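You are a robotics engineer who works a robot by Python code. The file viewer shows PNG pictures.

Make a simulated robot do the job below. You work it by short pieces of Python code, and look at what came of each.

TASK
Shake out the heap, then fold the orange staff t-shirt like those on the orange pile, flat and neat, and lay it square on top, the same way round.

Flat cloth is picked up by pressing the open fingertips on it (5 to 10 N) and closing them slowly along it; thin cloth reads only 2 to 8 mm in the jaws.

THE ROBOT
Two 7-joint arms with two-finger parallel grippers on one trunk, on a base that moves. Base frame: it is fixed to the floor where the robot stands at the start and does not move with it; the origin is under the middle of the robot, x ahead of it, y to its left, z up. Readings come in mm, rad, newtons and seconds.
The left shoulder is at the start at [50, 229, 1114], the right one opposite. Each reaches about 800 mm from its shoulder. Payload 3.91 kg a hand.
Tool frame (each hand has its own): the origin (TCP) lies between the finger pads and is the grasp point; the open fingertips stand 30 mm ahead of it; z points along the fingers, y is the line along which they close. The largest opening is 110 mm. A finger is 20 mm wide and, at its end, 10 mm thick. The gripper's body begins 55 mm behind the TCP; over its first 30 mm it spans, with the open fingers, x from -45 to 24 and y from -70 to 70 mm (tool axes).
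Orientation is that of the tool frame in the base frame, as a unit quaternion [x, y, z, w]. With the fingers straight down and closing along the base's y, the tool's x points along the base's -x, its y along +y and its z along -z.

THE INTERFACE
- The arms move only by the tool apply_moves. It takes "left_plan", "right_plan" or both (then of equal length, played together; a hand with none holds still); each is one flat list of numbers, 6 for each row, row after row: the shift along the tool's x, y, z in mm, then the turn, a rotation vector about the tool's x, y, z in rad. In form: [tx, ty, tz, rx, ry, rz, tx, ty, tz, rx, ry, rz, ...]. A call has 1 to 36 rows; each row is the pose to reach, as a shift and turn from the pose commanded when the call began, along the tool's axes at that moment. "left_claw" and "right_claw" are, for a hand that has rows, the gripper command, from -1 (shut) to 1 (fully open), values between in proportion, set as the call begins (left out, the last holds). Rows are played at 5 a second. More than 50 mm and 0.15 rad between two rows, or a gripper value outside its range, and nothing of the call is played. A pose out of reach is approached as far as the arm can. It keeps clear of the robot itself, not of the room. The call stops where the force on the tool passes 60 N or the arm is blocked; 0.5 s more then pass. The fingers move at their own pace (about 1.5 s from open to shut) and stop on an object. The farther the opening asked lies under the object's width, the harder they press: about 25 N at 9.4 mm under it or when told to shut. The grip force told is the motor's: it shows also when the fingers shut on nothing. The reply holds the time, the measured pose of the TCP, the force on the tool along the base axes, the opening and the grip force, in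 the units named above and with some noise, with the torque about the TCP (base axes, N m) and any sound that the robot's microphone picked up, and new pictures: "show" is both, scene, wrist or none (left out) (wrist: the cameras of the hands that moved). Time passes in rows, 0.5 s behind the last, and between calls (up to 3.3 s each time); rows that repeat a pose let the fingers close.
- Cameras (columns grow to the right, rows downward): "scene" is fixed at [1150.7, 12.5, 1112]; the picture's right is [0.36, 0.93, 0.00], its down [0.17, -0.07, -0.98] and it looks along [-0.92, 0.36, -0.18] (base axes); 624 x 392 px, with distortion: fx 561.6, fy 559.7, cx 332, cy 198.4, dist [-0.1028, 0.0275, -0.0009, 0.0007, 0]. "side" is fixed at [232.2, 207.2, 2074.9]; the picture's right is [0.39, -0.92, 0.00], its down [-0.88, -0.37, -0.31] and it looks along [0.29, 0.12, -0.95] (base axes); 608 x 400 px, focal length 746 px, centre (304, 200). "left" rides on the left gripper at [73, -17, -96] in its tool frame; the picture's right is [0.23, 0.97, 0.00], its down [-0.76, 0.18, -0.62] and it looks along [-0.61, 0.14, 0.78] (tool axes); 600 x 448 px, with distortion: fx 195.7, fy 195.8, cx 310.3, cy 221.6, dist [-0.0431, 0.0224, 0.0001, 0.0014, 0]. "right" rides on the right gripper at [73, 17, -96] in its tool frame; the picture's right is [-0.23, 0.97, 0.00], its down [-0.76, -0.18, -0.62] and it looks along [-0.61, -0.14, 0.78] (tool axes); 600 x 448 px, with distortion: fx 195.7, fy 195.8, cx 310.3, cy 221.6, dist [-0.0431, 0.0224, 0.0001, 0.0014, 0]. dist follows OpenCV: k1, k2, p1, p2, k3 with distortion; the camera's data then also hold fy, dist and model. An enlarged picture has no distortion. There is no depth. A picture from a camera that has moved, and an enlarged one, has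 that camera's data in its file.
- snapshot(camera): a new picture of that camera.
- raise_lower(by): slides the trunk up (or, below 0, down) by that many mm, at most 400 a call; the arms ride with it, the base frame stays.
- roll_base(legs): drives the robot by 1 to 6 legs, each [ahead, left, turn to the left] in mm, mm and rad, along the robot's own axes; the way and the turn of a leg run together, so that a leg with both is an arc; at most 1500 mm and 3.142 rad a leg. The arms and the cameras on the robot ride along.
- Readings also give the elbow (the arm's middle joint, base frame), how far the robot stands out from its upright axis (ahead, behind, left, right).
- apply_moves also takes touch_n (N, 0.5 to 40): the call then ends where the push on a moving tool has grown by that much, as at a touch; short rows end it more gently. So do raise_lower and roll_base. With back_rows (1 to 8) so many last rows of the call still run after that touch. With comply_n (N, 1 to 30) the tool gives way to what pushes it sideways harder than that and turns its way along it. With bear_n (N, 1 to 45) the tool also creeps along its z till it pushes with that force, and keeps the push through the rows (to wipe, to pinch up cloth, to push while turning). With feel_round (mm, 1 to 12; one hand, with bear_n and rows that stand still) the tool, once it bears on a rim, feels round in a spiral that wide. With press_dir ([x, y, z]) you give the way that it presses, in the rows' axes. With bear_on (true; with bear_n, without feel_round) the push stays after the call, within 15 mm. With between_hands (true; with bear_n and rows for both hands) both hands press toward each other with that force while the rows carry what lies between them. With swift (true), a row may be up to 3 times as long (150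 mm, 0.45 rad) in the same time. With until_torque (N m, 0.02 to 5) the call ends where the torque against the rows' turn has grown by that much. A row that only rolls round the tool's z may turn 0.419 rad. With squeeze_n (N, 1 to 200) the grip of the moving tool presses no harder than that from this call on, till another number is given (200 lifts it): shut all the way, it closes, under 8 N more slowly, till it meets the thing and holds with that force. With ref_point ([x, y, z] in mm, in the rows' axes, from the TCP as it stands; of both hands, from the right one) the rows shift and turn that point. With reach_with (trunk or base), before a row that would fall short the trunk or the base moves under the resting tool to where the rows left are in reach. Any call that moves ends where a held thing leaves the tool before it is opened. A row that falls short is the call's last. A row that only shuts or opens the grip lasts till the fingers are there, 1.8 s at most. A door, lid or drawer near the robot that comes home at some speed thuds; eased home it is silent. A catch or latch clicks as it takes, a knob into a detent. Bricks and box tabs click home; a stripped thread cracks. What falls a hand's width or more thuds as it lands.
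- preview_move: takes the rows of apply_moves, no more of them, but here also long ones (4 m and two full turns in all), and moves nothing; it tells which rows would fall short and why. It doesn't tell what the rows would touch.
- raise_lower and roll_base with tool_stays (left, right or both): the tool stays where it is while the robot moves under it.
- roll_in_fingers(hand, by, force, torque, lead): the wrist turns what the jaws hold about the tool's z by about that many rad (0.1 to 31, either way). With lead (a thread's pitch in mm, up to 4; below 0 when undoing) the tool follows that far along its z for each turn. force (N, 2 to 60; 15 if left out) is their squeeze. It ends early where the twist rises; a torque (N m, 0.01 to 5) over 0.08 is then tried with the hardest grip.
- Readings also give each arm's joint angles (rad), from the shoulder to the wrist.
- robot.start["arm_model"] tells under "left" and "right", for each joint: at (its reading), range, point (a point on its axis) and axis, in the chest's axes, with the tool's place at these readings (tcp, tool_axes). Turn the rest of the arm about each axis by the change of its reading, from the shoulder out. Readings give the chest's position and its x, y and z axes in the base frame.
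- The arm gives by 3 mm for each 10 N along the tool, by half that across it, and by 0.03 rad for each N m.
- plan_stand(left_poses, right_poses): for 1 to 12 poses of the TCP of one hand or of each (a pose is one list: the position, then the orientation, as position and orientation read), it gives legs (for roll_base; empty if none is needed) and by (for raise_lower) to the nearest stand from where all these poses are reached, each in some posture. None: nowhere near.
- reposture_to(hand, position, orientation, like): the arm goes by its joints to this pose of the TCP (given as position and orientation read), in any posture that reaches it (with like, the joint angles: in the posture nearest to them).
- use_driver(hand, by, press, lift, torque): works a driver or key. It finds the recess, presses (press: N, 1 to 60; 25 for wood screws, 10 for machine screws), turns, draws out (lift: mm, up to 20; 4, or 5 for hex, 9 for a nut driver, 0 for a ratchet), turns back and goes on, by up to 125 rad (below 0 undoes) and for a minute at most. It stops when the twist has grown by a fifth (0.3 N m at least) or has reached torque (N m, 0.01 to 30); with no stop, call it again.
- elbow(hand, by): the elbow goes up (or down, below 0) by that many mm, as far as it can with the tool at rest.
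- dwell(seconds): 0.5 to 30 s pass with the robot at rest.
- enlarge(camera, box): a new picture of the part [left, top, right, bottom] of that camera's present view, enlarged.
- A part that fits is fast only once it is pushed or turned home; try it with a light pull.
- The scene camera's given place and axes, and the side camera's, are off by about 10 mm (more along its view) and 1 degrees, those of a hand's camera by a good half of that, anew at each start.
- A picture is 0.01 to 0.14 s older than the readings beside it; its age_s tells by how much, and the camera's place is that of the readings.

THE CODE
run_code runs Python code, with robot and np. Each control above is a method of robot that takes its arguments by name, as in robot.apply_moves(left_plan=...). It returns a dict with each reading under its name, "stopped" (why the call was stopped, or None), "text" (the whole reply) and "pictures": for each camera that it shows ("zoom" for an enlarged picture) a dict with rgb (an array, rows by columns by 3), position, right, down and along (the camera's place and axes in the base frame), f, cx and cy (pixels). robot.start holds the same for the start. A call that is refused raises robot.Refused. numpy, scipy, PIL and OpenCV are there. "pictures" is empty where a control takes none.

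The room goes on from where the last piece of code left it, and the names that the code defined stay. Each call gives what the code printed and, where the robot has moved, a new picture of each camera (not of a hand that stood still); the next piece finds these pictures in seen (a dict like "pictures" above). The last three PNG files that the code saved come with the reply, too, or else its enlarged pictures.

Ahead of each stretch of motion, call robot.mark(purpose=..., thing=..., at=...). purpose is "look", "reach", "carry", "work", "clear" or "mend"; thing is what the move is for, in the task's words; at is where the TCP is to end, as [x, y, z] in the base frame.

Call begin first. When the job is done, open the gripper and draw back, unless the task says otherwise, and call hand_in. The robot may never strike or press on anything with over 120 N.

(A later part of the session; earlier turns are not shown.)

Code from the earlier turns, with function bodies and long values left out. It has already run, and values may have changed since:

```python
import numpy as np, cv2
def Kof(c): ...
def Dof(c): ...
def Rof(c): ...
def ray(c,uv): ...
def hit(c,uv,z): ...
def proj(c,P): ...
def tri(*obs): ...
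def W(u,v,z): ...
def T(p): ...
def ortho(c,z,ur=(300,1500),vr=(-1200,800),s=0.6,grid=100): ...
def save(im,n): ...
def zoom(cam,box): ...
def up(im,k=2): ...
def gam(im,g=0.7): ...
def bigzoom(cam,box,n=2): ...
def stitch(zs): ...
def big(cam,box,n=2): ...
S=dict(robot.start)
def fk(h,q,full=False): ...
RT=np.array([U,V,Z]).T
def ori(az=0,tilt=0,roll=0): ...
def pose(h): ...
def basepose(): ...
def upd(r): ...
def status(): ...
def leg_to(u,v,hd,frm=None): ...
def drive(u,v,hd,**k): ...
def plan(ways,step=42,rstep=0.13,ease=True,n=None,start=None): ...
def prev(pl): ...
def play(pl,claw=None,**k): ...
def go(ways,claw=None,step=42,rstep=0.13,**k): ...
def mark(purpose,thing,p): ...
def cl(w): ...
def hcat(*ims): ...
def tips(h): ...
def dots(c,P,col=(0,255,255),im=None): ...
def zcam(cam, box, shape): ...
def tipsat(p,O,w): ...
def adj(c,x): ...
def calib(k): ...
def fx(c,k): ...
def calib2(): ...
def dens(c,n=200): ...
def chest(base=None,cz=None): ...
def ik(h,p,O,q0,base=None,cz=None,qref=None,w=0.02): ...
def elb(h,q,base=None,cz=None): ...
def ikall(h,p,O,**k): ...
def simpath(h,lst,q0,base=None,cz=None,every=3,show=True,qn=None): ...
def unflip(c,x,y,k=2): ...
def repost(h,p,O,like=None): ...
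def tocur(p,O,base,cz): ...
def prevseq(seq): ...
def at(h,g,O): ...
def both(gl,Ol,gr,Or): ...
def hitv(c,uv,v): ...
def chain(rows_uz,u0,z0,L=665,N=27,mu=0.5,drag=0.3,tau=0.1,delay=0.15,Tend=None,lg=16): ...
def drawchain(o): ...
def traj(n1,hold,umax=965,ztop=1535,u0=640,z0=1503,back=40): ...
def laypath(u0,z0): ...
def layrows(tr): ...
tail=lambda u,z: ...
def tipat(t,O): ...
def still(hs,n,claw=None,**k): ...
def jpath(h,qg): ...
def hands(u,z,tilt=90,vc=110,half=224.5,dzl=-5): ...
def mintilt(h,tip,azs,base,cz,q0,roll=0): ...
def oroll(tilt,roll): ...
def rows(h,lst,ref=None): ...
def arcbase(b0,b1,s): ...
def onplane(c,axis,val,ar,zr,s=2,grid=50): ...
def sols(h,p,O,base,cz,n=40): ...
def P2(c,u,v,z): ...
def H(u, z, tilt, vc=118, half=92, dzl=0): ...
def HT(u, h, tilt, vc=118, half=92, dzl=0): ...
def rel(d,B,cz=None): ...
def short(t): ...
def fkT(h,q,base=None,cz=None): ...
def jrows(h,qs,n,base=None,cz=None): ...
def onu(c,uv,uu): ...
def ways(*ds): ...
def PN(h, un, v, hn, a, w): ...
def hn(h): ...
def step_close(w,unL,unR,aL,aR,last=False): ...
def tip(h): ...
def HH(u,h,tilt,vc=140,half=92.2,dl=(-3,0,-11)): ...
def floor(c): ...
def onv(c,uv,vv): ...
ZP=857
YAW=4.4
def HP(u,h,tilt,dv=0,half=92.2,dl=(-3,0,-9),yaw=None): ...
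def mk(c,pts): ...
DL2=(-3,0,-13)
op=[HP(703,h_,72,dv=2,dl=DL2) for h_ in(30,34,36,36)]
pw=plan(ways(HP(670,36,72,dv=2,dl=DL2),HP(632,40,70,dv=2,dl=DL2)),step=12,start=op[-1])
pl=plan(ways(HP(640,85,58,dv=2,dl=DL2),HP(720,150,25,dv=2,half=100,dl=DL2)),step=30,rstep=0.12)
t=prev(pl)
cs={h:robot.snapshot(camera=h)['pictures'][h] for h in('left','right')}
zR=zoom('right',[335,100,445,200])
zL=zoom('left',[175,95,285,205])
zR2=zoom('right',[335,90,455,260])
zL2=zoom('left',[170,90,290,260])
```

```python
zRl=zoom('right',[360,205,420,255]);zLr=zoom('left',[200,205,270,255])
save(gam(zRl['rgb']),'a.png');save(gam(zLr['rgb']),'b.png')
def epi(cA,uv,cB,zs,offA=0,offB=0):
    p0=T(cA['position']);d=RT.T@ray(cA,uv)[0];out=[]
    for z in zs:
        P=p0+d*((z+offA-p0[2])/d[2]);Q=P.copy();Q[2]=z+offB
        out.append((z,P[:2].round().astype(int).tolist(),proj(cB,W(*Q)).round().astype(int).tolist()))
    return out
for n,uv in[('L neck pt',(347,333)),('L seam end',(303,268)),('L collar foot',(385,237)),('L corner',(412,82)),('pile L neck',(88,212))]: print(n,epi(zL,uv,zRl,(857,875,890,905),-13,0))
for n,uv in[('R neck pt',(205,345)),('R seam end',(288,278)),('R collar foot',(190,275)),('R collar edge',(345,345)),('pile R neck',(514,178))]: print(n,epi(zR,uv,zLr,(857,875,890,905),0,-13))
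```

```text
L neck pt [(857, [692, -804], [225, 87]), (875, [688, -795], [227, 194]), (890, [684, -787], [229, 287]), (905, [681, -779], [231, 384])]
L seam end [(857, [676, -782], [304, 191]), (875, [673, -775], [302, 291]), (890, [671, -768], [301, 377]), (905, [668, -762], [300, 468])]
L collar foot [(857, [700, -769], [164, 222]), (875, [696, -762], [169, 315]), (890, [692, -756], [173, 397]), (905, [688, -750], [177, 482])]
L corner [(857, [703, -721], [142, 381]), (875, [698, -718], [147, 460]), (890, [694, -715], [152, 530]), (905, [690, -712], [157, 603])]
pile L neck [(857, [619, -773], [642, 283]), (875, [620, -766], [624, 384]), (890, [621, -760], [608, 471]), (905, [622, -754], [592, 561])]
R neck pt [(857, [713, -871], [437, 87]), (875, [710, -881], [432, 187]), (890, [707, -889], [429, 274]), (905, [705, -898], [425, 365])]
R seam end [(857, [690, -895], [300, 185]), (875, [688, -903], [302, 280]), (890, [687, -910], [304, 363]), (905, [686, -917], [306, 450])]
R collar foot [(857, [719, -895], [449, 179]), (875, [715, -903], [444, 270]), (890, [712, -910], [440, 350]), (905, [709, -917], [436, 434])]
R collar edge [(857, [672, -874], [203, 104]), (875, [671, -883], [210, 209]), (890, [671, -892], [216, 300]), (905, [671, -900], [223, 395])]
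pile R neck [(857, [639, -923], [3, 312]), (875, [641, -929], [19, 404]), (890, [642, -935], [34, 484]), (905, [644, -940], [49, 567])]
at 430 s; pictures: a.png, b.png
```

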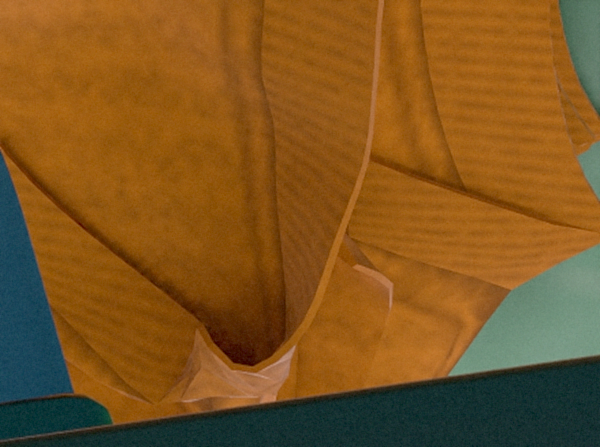

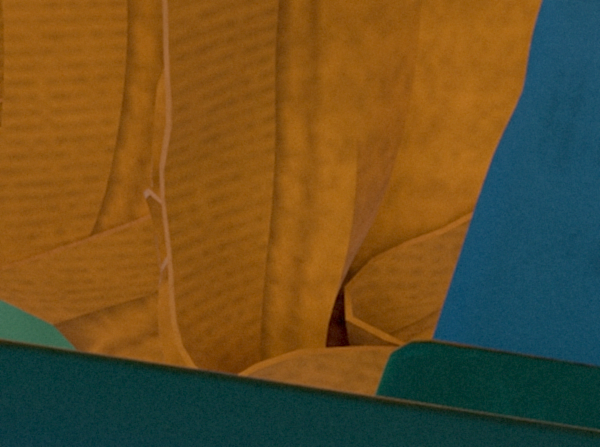

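```python
def HC(du,hh,tilt,dzl=-12):
    a=np.radians(YAW);d=np.array([np.cos(a),np.sin(a),0])*du
    return {'left':tipat(np.array([678,-752,ZP+hh+dzl])+d,ori(YAW,tilt,90)),'right':tipat(np.array([700,-924,ZP+hh])+d,ori(YAW,tilt,-90))}
pl=plan(ways(HC(4,85,10),HC(0,48,2),HC(0,29,0)),step=16,rstep=0.1)
full={h:pl[h]+plan(ways(HC(-22,30,0),HC(-75,27,0)),start=HC(0,29,0),step=25)[h] for h in pl}
t=prev(full);print(len(pl['left']),t);assert 'every row' in t
mark('reach','shoulders of the orange staff t-shirt',pl['right'][-1][0])
play({h:l[:-3] for h,l in pl.items()},claw={'left':cl(42),'right':cl(46)});status()
zR=zoom('right',[220,90,420,240]);zL=zoom('left',[210,90,410,240])
save(gam(zR['rgb']),'a.png');save(gam(zL['rgb']),'b.png');print(tips('left')@RT,tips('right')@RT)
rest={h:l[-3:] for h,l in pl.items()}
```

```text
9 every row is in reach
left [ 676.6 -752.4  942.6] z [ 0.11  0.01 -0.99] y [0.99 0.08 0.11] F [ 0.1 -0.4 -0.1] w 42.4 gf 0.1 q [ 0.98  0.31 -1.23  1.72  0.91 -1.74 -0.24] elb [ 550. -477. 1083.]
right [ 698.9 -923.6  954. ] z [ 0.11  0.01 -0.99] y [-0.99 -0.07 -0.11] F [ 0.4  0.  -0.2] w 46.2 gf 0.1 q [ 1.2   0.67 -1.44  1.82  1.17 -1.49 -0.51] elb [  532. -1188.  1156.]
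base [ 2.449e+02 -7.839e+02 -3.000e-01] chest z 1246.2 stopped None t 431.7
[[ 653.98531303 -754.11324137  909.86175525]
 [ 705.89354331 -749.98435458  915.71392778]] [[ 730.07347438 -921.2823264   927.33514974]
 [ 674.38450579 -925.47490154  921.04220988]]
at 432 s; pictures: scene, right, left, side, a.png, b.png
```

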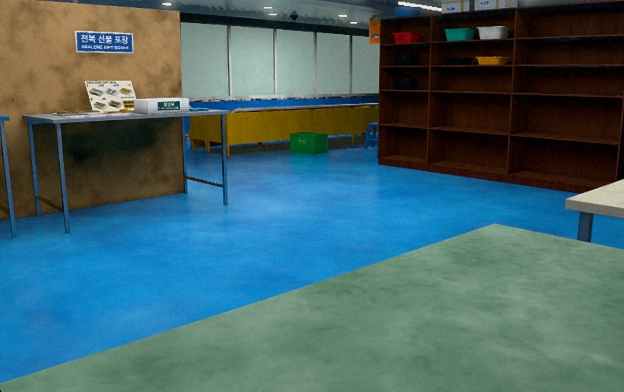

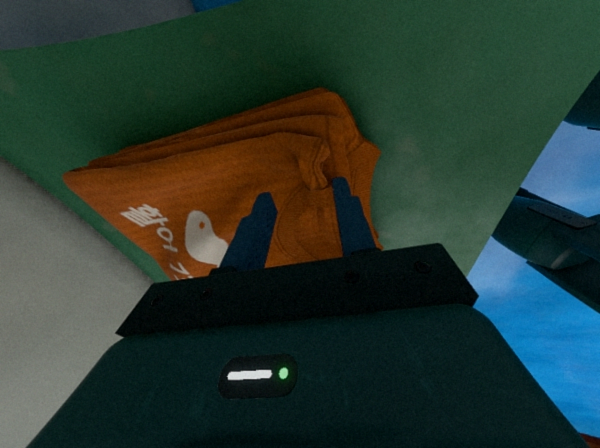

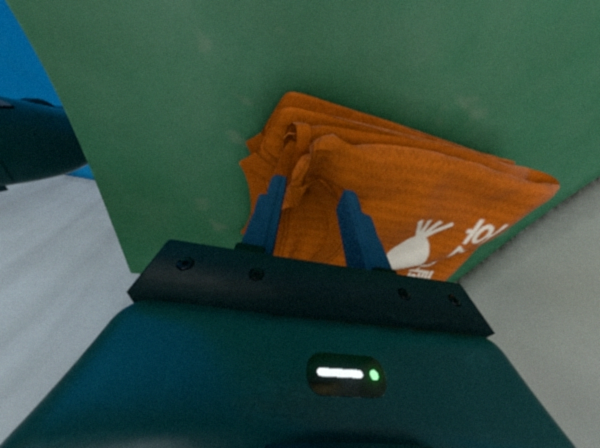

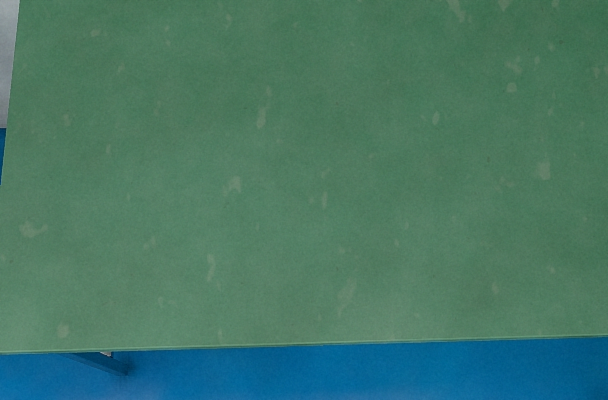

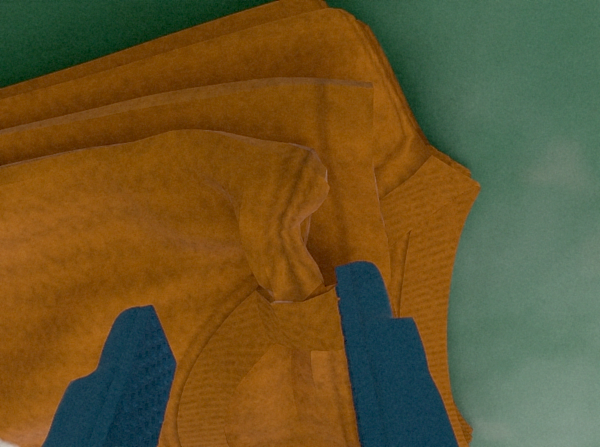

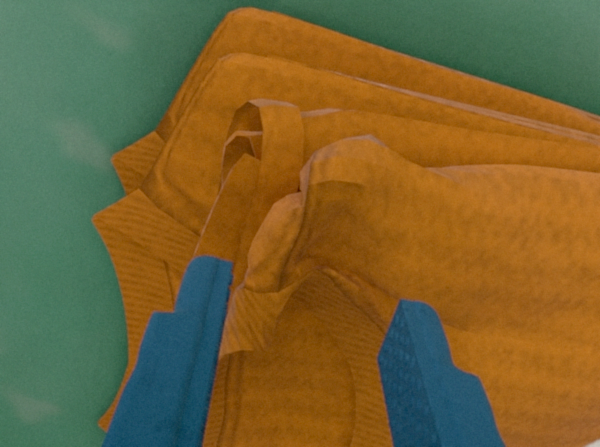

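```python
for n,old,uv in[('R seam end',(688,-908,885),(333,285)),('R collar foot',(712,-908,885),(257,290)),('R corner',(688,-943,885),(326,178)),('R hem corner',(673,-964,885),(372,84)),('pile neck',(642,-934,885),(480,187))]:
    p,e=tri((zR2,proj(zR2,W(*old))),(zR,uv));print(n,T(p).round(1),e)
for n,old,uv in[('L seam end',(671,-770,872),(246,289)),('L collar foot',(694,-757,872),(326,268)),('L neck pt',(685,-791,872),(264,349)),('L corner',(695,-716,872),(371,135)),('L hem corner',(661,-716,872),(250,100)),('pile neck',(621,-762,872),(92,220))]:
    p,e=tri((zL2,proj(zL2,W(*old))),(zL,uv));print(n,T(p).round(1),e)
```

```text
R seam end [ 688.8 -905.6  880.1] [0.3, 0.3]
R collar foot [ 713.5 -906.4  881.1] [0.8, 0.8]
R corner [ 686.3 -948.9  904.1] [0.2, 0.2]
R hem corner [ 673.7 -960.3  866.9] [0.3, 0.3]
pile neck [ 637.8 -918.8  843. ] [0.4, 0.4]
L seam end [ 671.1 -769.   874. ] [0.5, 0.5]
L collar foot [ 694.3 -756.7  872.1] [0.4, 0.4]
L neck pt [ 684.  -789.9  874.2] [0.6, 0.6]
L corner [ 704.1 -722.6  836.7] [0.4, 0.4]
L hem corner [ 651.6 -698.9  956.1] [0.5, 0.5]
pile neck [ 618.4 -778.8  830.1] [0.2, 0.2]
at 432 s; pictures: none, as the robot has not moved
```

```python
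def HC(du,hh,tilt,dzl=-11):
    a=np.radians(YAW);d=np.array([np.cos(a),np.sin(a),0])*du
    return {'left':tipat(np.array([680,-754,ZP+hh+dzl])+d,ori(YAW,tilt,90)),'right':tipat(np.array([701,-920,ZP+hh])+d,ori(YAW,tilt,-90))}
pl=plan(ways(HC(0,42,1),HC(0,18,0)),step=10,rstep=0.1);t=prev(pl);print(t);assert 'every row' in t
play(pl,touch_n=2.5);status()
zR=zoom('right',[230,120,390,240]);zL=zoom('left',[230,120,390,240])
save(gam(zR['rgb']),'a.png');save(gam(zL['rgb']),'b.png');print(tips('left')@RT,tips('right')@RT)
```

```text
every row is in reach
left [ 680.3 -754.1  893.8] z [-0.  0. -1.] y [ 1.    0.07 -0.  ] F [0.4 0.  0.2] w 42.4 gf 0.1 q [ 0.92  0.28 -1.24  1.55  0.95 -1.66 -0.35] elb [ 543. -487. 1068.]
right [ 700.9 -920.3  904.8] z [ 0.01  0.   -1.  ] y [-1.   -0.07 -0.01] F [ 0.2  0.  -0.2] w 46.2 gf 0.1 q [ 1.13  0.6  -1.46  1.66  1.2  -1.46 -0.59] elb [  536. -1170.  1135.]
base [ 2.449e+02 -7.839e+02 -3.000e-01] chest z 1246.1 stopped None t 434.1
[[ 654.08813315 -755.96259098  863.82679201]
 [ 706.3431878  -752.06818409  863.77332803]] [[ 729.10593201 -918.20580139  874.97430855]
 [ 673.06240939 -922.38226808  874.6268918 ]]
at 434 s; pictures: scene, right, left, side, a.png, b.png
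```

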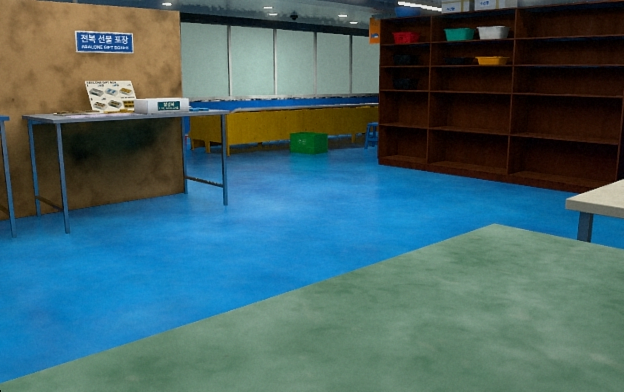

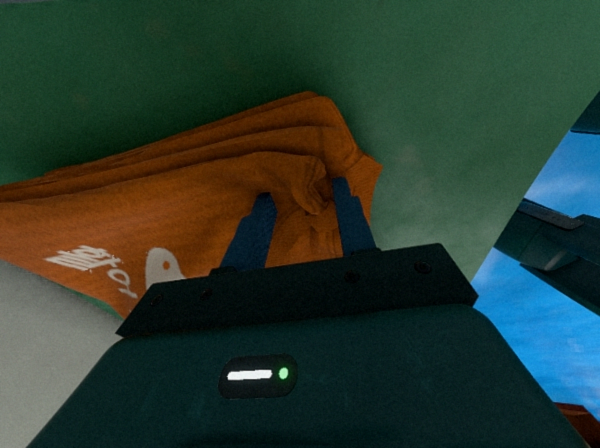

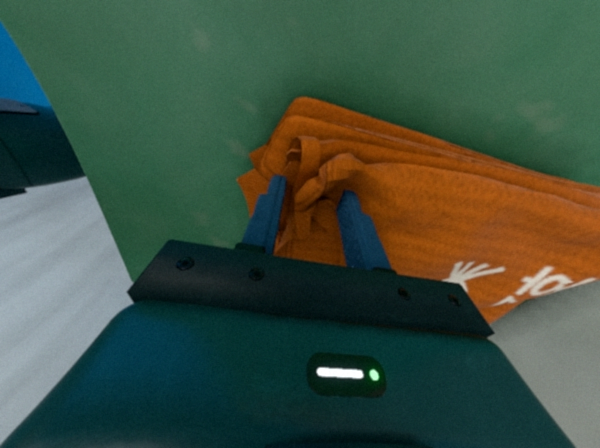

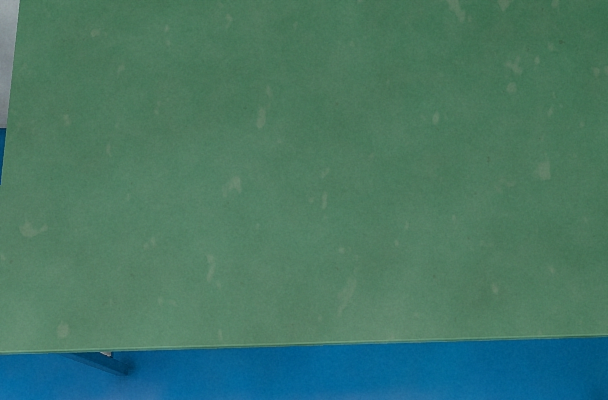

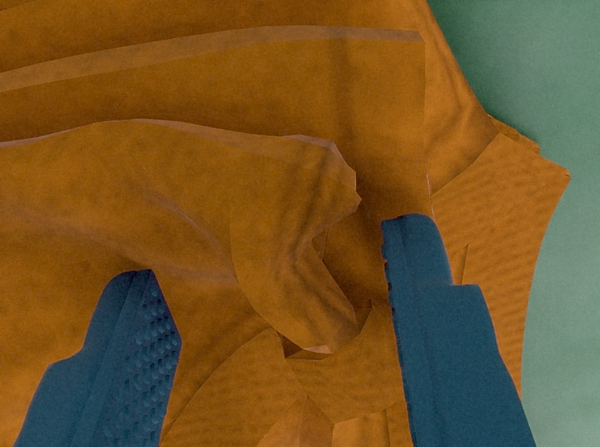

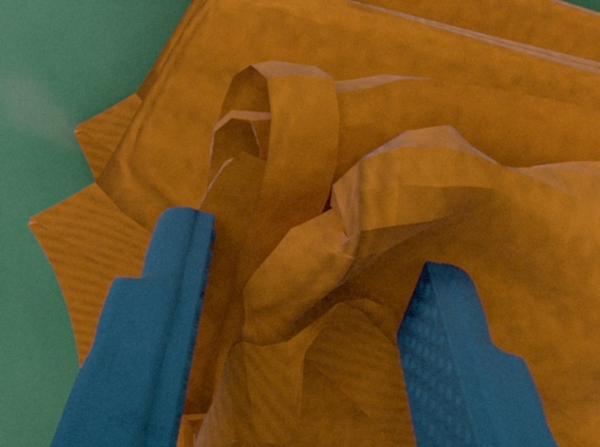

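```python
mark('work','shoulders of the orange staff t-shirt',HC(-32,22,0)['right'][0])
pl={h:[HC(d,z,0)[h] for d,z in[(-4,18),(-8,18),(-11,19),(-12,19),(-12,19)]] for h in('left','right')}
play(pl,claw={'left':-1,'right':-1});status()
pl=plan(ways(HC(-22,23,3),HC(-32,24,6)),step=5);t=prev(pl);assert 'every row' in t,t
if min(S['left_grip_width'],S['right_grip_width'])>1.5: play(pl);status()
zR=zoom('right',[230,100,410,235]);zL=zoom('left',[210,100,390,235])
save(gam(zR['rgb']),'a.png');save(gam(zL['rgb']),'b.png')
```

```text
left [ 668.1 -754.6  895.5] z [ 0. -0. -1.] y [1.   0.07 0.  ] F [ 1.7 -0.6  1.4] w 4.3 gf 7.1 q [ 0.91  0.29 -1.25  1.61  0.94 -1.67 -0.31] elb [ 540. -482. 1065.]
right [ 689.2 -920.7  906.3] z [-0.  0. -1.] y [-1.   -0.08  0.  ] F [0.8 0.4 0.1] w 3.8 gf 25.5 q [ 1.13  0.62 -1.46  1.7   1.2  -1.47 -0.57] elb [  532. -1175.  1135.]
base [ 2.449e+02 -7.839e+02 -3.000e-01] chest z 1246.1 stopped None t 435.5
left [ 645.1 -756.6  899.9] z [ 0.1   0.01 -1.  ] y [0.99 0.08 0.1 ] F [ 1.3 -0.4  0.5] w 3.8 gf 6.7 q [ 0.88  0.32 -1.29  1.76  0.84 -1.69 -0.2 ] elb [ 533. -474. 1060.]
right [ 666.2 -922.6  911. ] z [ 0.1   0.01 -1.  ] y [-0.99 -0.08 -0.1 ] F [ 0.9  0.5 -0.3] w 3.8 gf 24.6 q [ 1.1   0.69 -1.48  1.88  1.08 -1.44 -0.46] elb [  519. -1193.  1135.]
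base [ 2.449e+02 -7.839e+02 -3.000e-01] chest z 1246.1 stopped None t 437.9
at 439 s; pictures: scene, right, left, side, a.png, b.png
```

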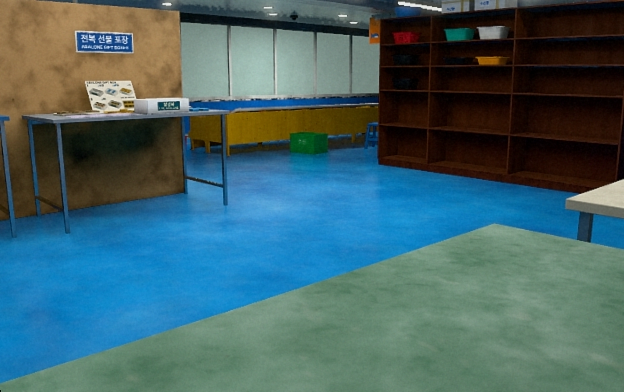

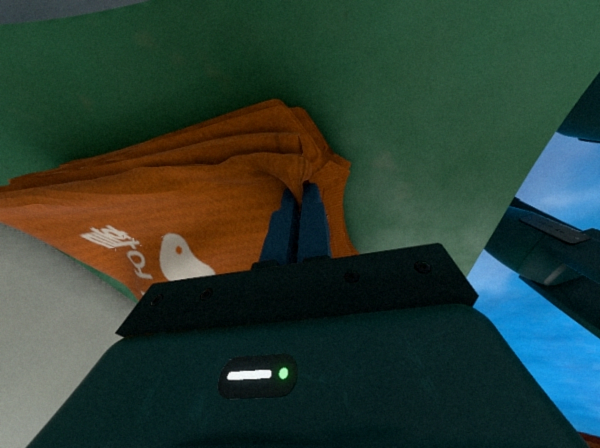

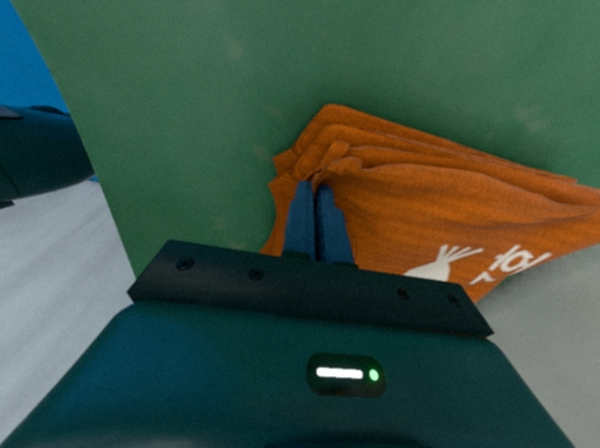

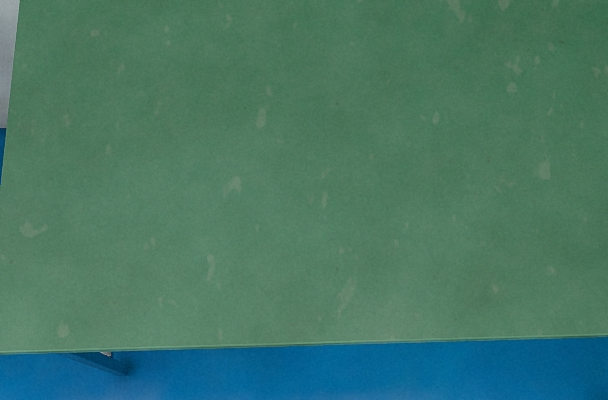

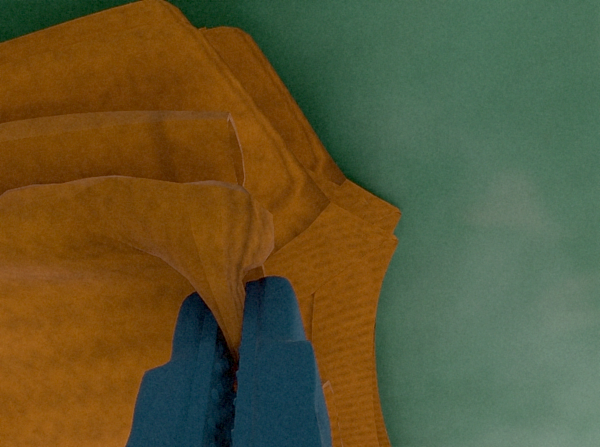

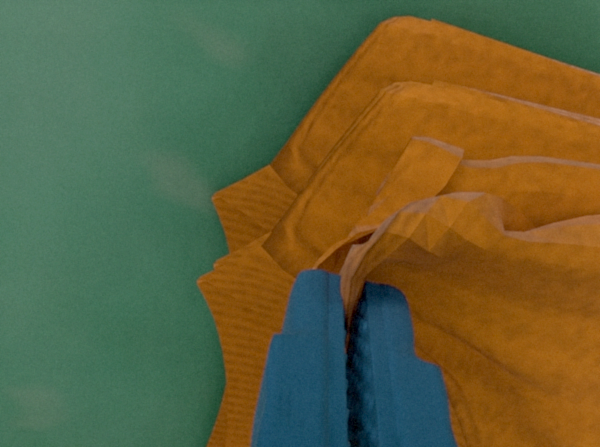

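```python
import inspect
status()
```

```text
left [ 645.1 -756.6  899.9] z [ 0.1   0.01 -1.  ] y [0.99 0.08 0.1 ] F [ 1.3 -0.4  0.5] w 3.8 gf 6.7 q [ 0.88  0.32 -1.29  1.76  0.84 -1.69 -0.2 ] elb [ 533. -474. 1060.]
right [ 666.2 -922.6  911. ] z [ 0.1   0.01 -1.  ] y [-0.99 -0.08 -0.1 ] F [ 0.9  0.5 -0.3] w 3.8 gf 24.6 q [ 1.1   0.69 -1.48  1.88  1.08 -1.44 -0.46] elb [  519. -1193.  1135.]
base [ 2.449e+02 -7.839e+02 -3.000e-01] chest z 1246.1 stopped None t 437.9
at 439 s; pictures: none, as the robot has not moved
```

```python
L=robot.snapshot(camera='left')['pictures']['left'];Rr=robot.snapshot(camera='right')['pictures']['right']
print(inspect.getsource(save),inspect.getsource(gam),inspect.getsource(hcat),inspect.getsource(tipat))
from PIL import Image
def up(im,k): return cv2.resize(im,None,fx=k,fy=k,interpolation=cv2.INTER_CUBIC)
Image.fromarray(up(L['rgb'],2)).save('a.png');Image.fromarray(up(Rr['rgb'],2)).save('b.png')
```

```text
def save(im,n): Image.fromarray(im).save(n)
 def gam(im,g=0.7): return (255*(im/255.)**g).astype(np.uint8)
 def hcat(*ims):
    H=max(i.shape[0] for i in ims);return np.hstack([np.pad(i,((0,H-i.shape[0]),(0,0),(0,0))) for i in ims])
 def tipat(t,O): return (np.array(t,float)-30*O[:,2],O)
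at 439 s; pictures: a.png, b.png
```

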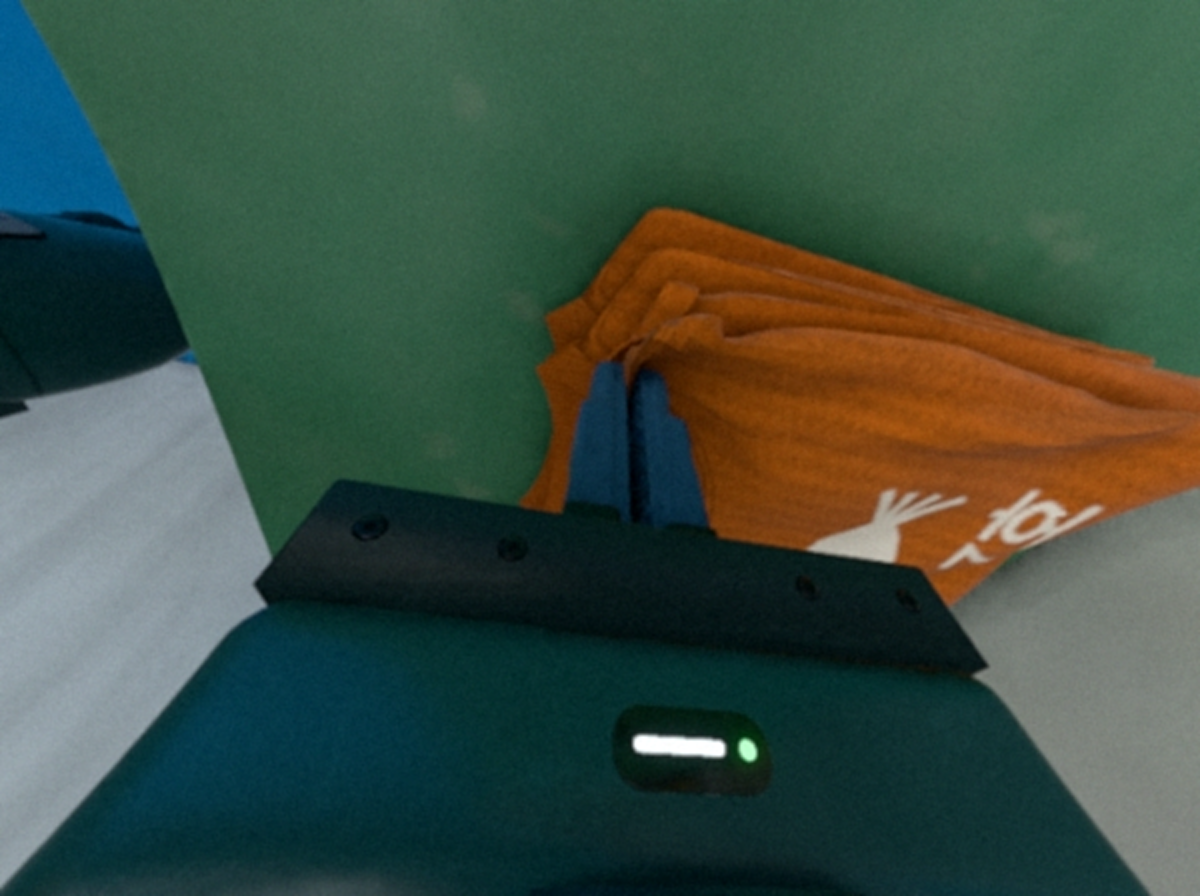

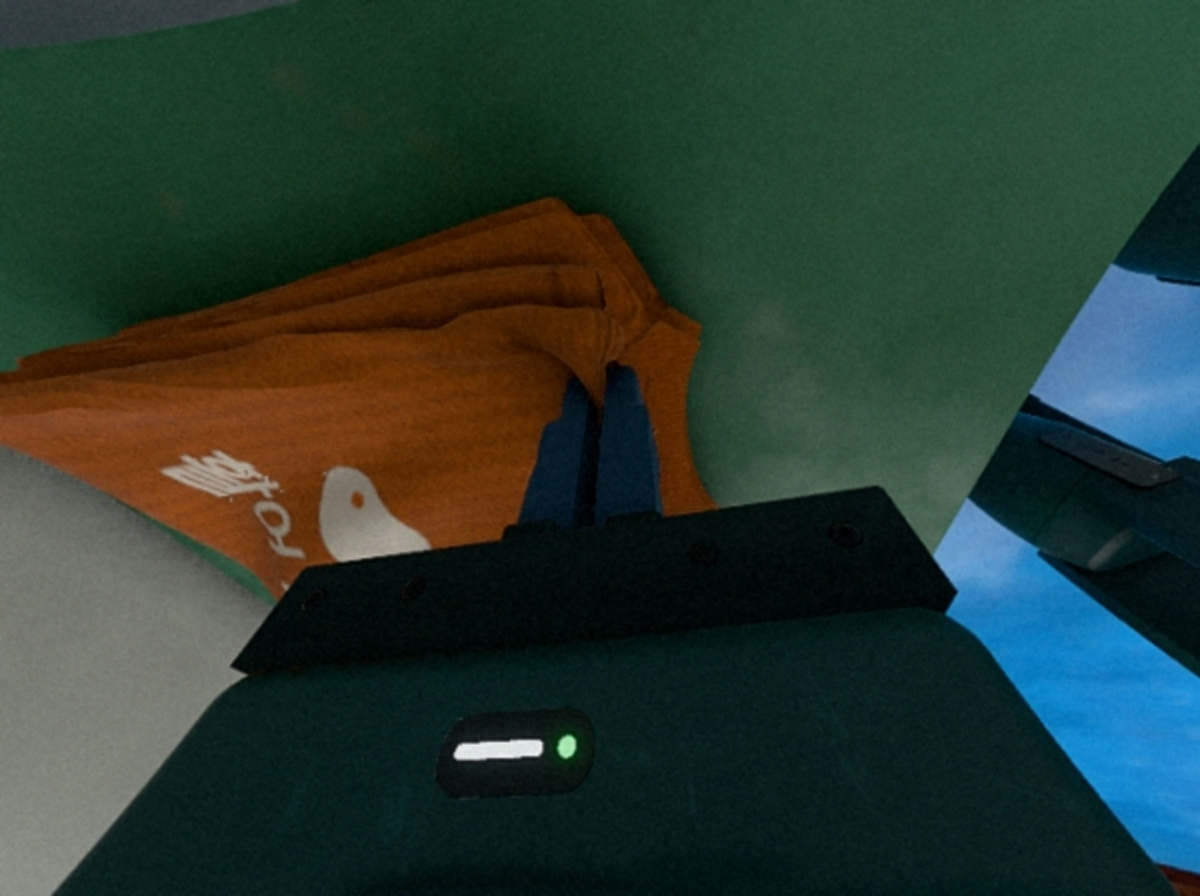

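```python
zl=zoom('left',(240,90,420,224));zr=zoom('right',(210,85,390,220))
save(gam(zl['rgb'],0.7),'a.png');save(gam(zr['rgb'],0.6),'b.png')
pl=plan(ways(HC(-45,22,4),HC(-80,17,0)),step=12)
print(len(pl['left']),prev(pl)[:400])
```

```text
5 every row is in reach
at 439 s; pictures: scene, side, a.png, b.png
```

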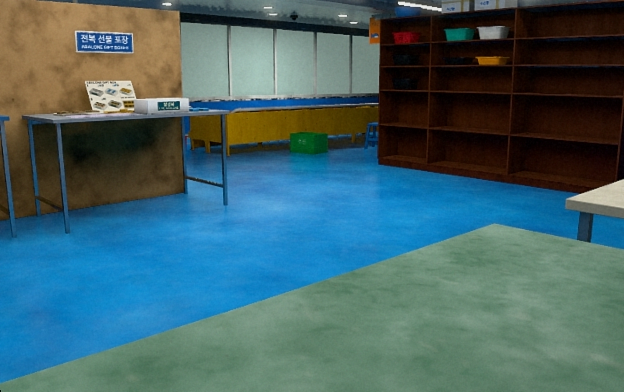

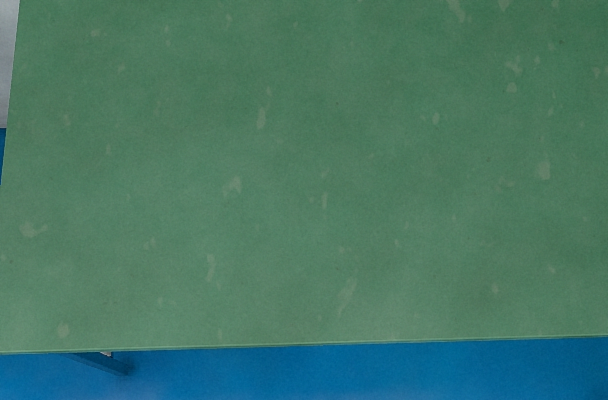

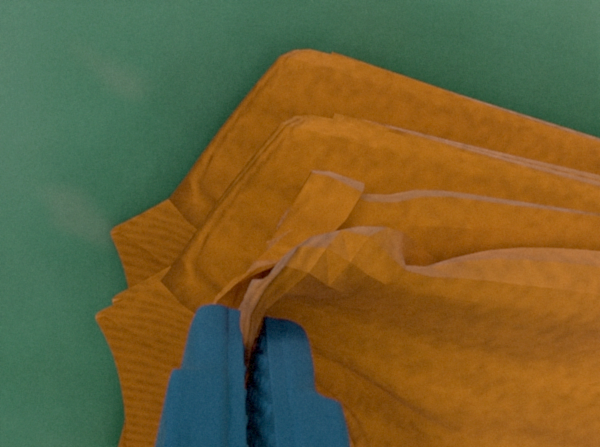

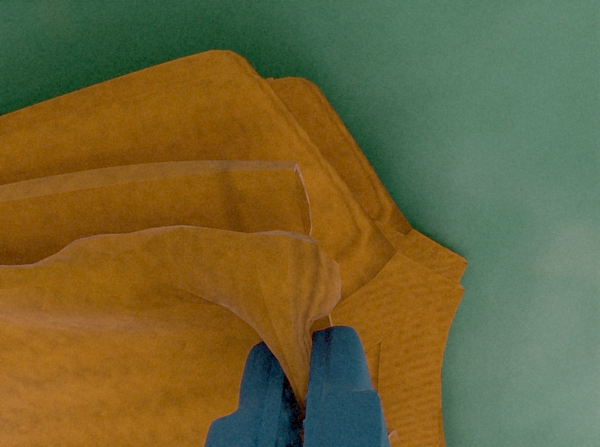

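```python
mark('work','shoulders of the orange t-shirt',HC(-80,17,0)['left'][0])
a=plan(ways(HC(-33,23,6)),n=2)
st={h:a[h][-1] for h in a}
b=plan(ways(HC(-48,20,4),HC(-82,16,0)),step=9,start=st)
pl={h:a[h]+b[h] for h in a}
print(len(pl['left']),prev(pl)[:200])
play(pl,claw={'left':cl(26),'right':cl(26)})
status()
zl=zoom('left',(240,90,440,240));zr=zoom('right',(190,85,390,235))
save(gam(zl['rgb'],0.7),'a.png');save(gam(zr['rgb'],0.6),'b.png')
```

```text
9 every row is in reach
left [ 597.3 -760.6  891.3] z [ 0.01  0.   -1.  ] y [1.   0.08 0.01] F [ 0.2 -0.3 -0.4] w 25.9 gf 0.1 q [ 0.82  0.33 -1.3   1.84  0.88 -1.73 -0.13] elb [ 520. -472. 1046.]
right [ 618.4 -926.6  902.6] z [ 0.  0. -1.] y [-1.   -0.08 -0.  ] F [ 0.3  0.2 -0.3] w 25.9 gf 0.0 q [ 1.08  0.73 -1.51  1.98  1.12 -1.46 -0.4 ] elb [  508. -1204.  1132.]
base [ 2.449e+02 -7.839e+02 -3.000e-01] chest z 1246.6 stopped None t 441.0
at 442 s; pictures: scene, right, left, side, a.png, b.png
```

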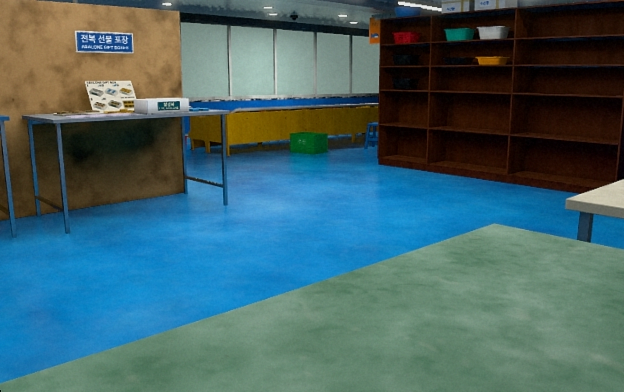

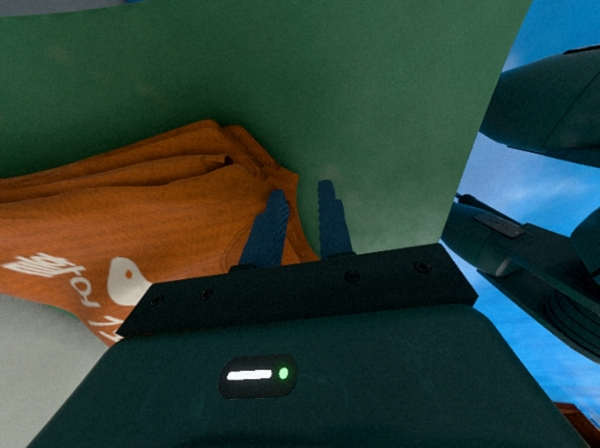

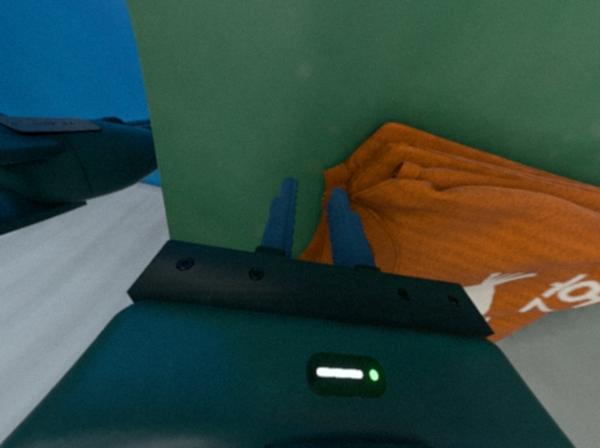

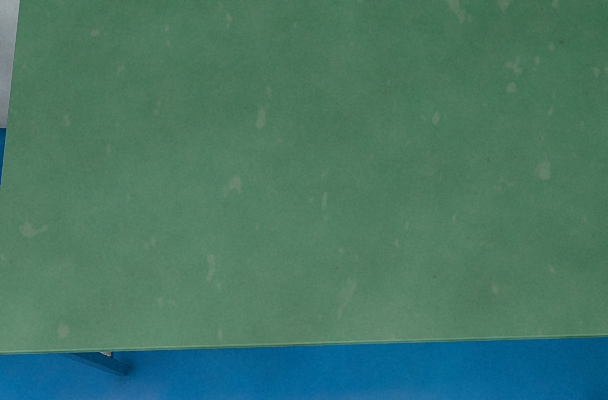

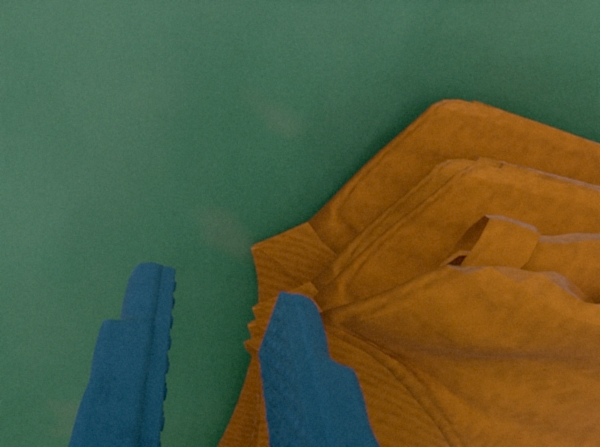

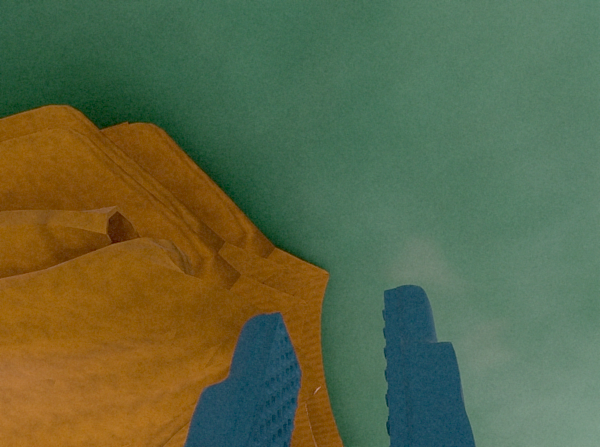

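```python
tgt=HP(720,150,25,dv=2,half=100,dl=DL2)
pl=plan(ways(HC(-88,40,2),HC(-60,100,12),tgt),step=35)
t=prev(pl);print(len(pl['left']),t[:200])
if 'every row' in t:
    mark('clear','orange t-shirt on the pile',tgt['left'][0])
    r=play(pl,claw={'left':cl(40),'right':cl(40)})
    status()
    L=robot.snapshot(camera='left')['pictures']['left'];Rr=robot.snapshot(camera='right')['pictures']['right']
    zl=zoom('left',(190,90,490,314));zr=zoom('right',(130,90,430,314))
    save(gam(zl['rgb'],0.7),'a.png');save(gam(zr['rgb'],0.6),'b.png')
    save(hcat(gam(ortho(L,872,ur=(580,1040),vr=(-1010,-650),s=1.6,grid=50)),gam(ortho(Rr,885,ur=(580,1040),vr=(-1010,-650),s=1.6,grid=50),0.6)),'c.png')
```

```text
7 every row is in reach
left [ 697.5 -739.2 1020.3] z [ 0.42  0.03 -0.91] y [0.91 0.07 0.42] F [ 0.1 -0.6 -0.4] w 39.7 gf 0.0 q [ 1.24  0.41 -1.39  1.94  0.87 -1.7  -0.06] elb [ 576. -450. 1155.]
right [ 715.8 -938.  1034.3] z [ 0.42  0.03 -0.91] y [-0.9  -0.07 -0.42] F [ 0.1 -0.  -0.3] w 39.7 gf 0.1 q [ 1.28  0.79 -1.37  2.05  0.99 -1.48 -0.42] elb [  516. -1218.  1185.]
base [ 2.449e+02 -7.839e+02 -3.000e-01] chest z 1246.3 stopped None t 446.7
at 447 s; pictures: scene, right, left, side, a.png, b.png, c.png
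```

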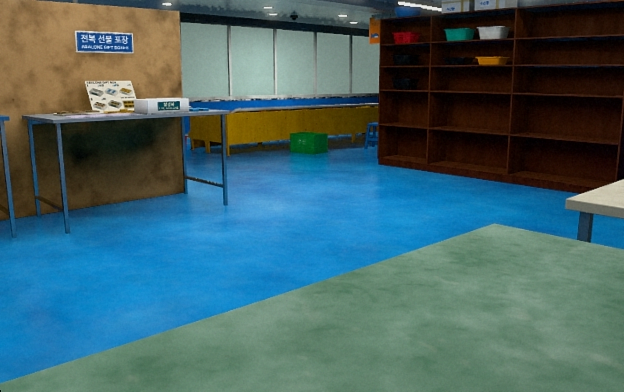

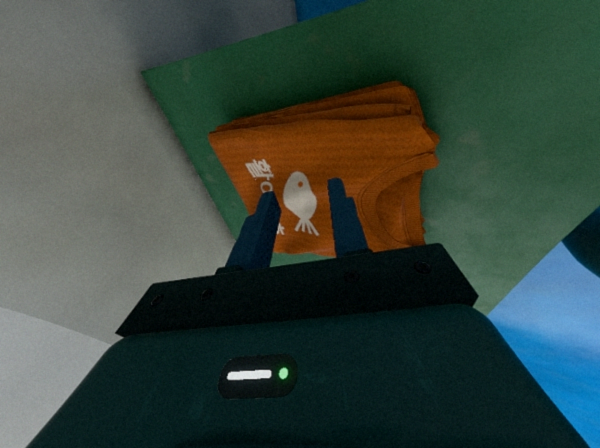

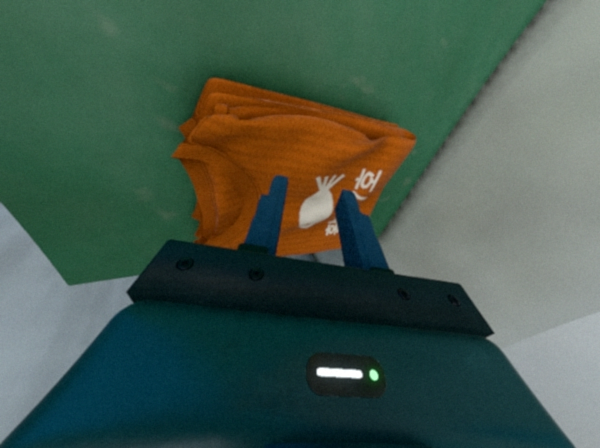

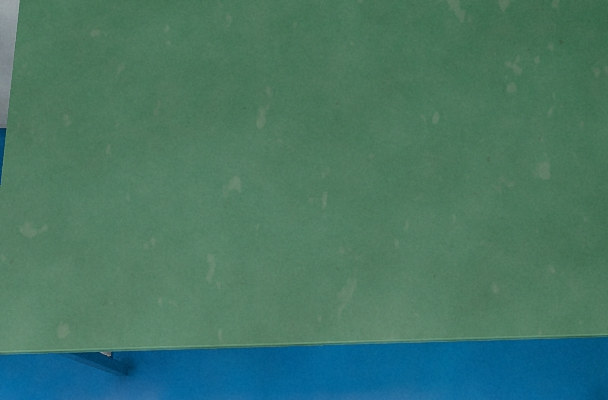

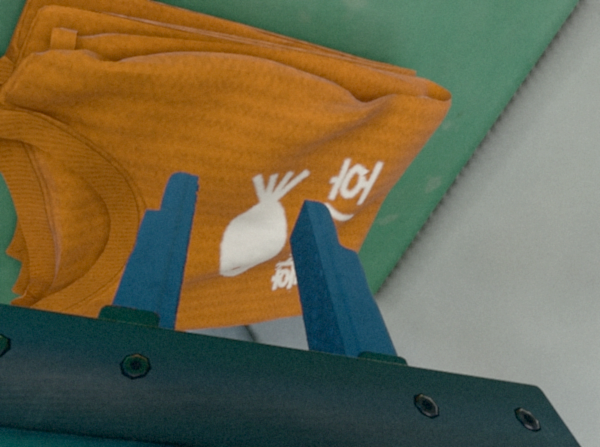

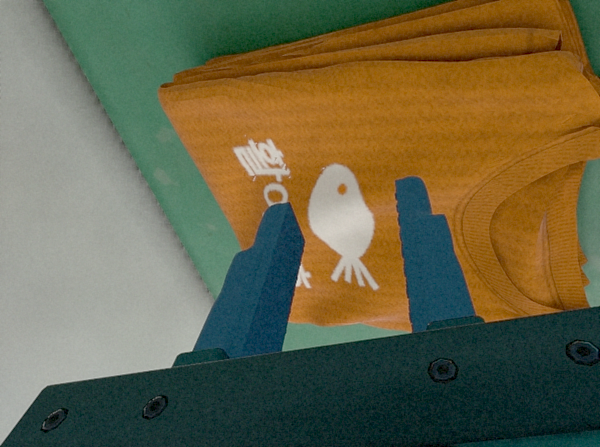

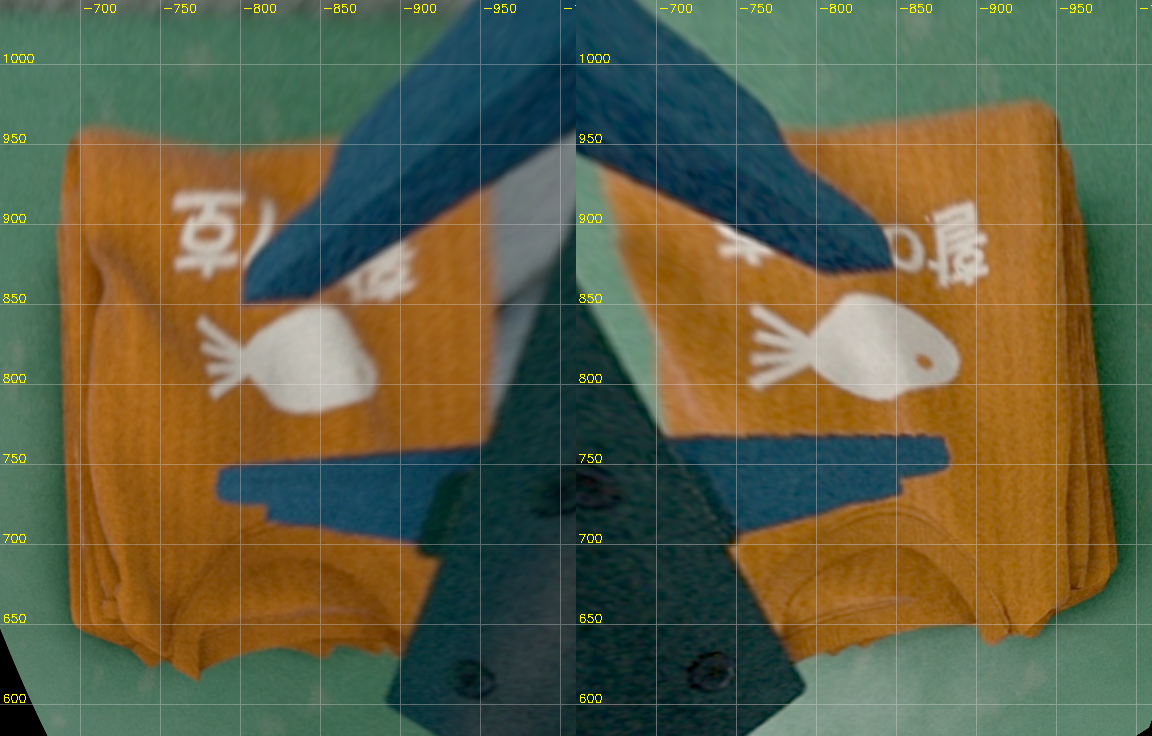

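```python
z1=zoom('left',(160,65,300,169));z2=zoom('left',(280,80,430,192))
z3=zoom('right',(330,70,460,167));z4=zoom('right',(195,90,345,202))
z5=zoom('left',(160,140,310,252));z6=zoom('right',(320,150,460,255))
save(hcat(gam(z1['rgb']),gam(z2['rgb'])),'a.png');save(hcat(gam(z4['rgb'],.6),gam(z3['rgb'],.6)),'b.png');save(hcat(gam(z5['rgb']),gam(z6['rgb'],.6)),'c.png')
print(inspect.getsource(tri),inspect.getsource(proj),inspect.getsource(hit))
print({k:v for k,v in z1.items() if k!='rgb'})
```

```text
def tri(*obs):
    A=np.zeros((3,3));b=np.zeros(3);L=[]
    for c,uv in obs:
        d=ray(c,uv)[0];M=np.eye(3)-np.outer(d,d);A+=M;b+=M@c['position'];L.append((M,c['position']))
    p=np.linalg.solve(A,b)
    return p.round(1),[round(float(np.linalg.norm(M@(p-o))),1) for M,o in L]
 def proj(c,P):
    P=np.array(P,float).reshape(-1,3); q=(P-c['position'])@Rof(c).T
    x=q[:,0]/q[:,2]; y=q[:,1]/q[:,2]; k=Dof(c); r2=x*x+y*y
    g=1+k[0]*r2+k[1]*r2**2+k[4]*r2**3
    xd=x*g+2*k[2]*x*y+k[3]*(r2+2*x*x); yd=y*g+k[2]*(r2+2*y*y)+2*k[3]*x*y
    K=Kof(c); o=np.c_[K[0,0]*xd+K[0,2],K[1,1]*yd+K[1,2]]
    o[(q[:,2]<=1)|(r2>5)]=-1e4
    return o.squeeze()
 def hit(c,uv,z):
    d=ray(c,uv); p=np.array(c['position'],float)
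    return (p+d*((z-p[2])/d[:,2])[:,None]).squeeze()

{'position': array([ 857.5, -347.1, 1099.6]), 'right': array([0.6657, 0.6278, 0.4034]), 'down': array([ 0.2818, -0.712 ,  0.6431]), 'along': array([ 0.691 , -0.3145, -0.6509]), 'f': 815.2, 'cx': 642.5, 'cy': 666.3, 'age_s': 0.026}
at 447 s; pictures: a.png, b.png, c.png
```

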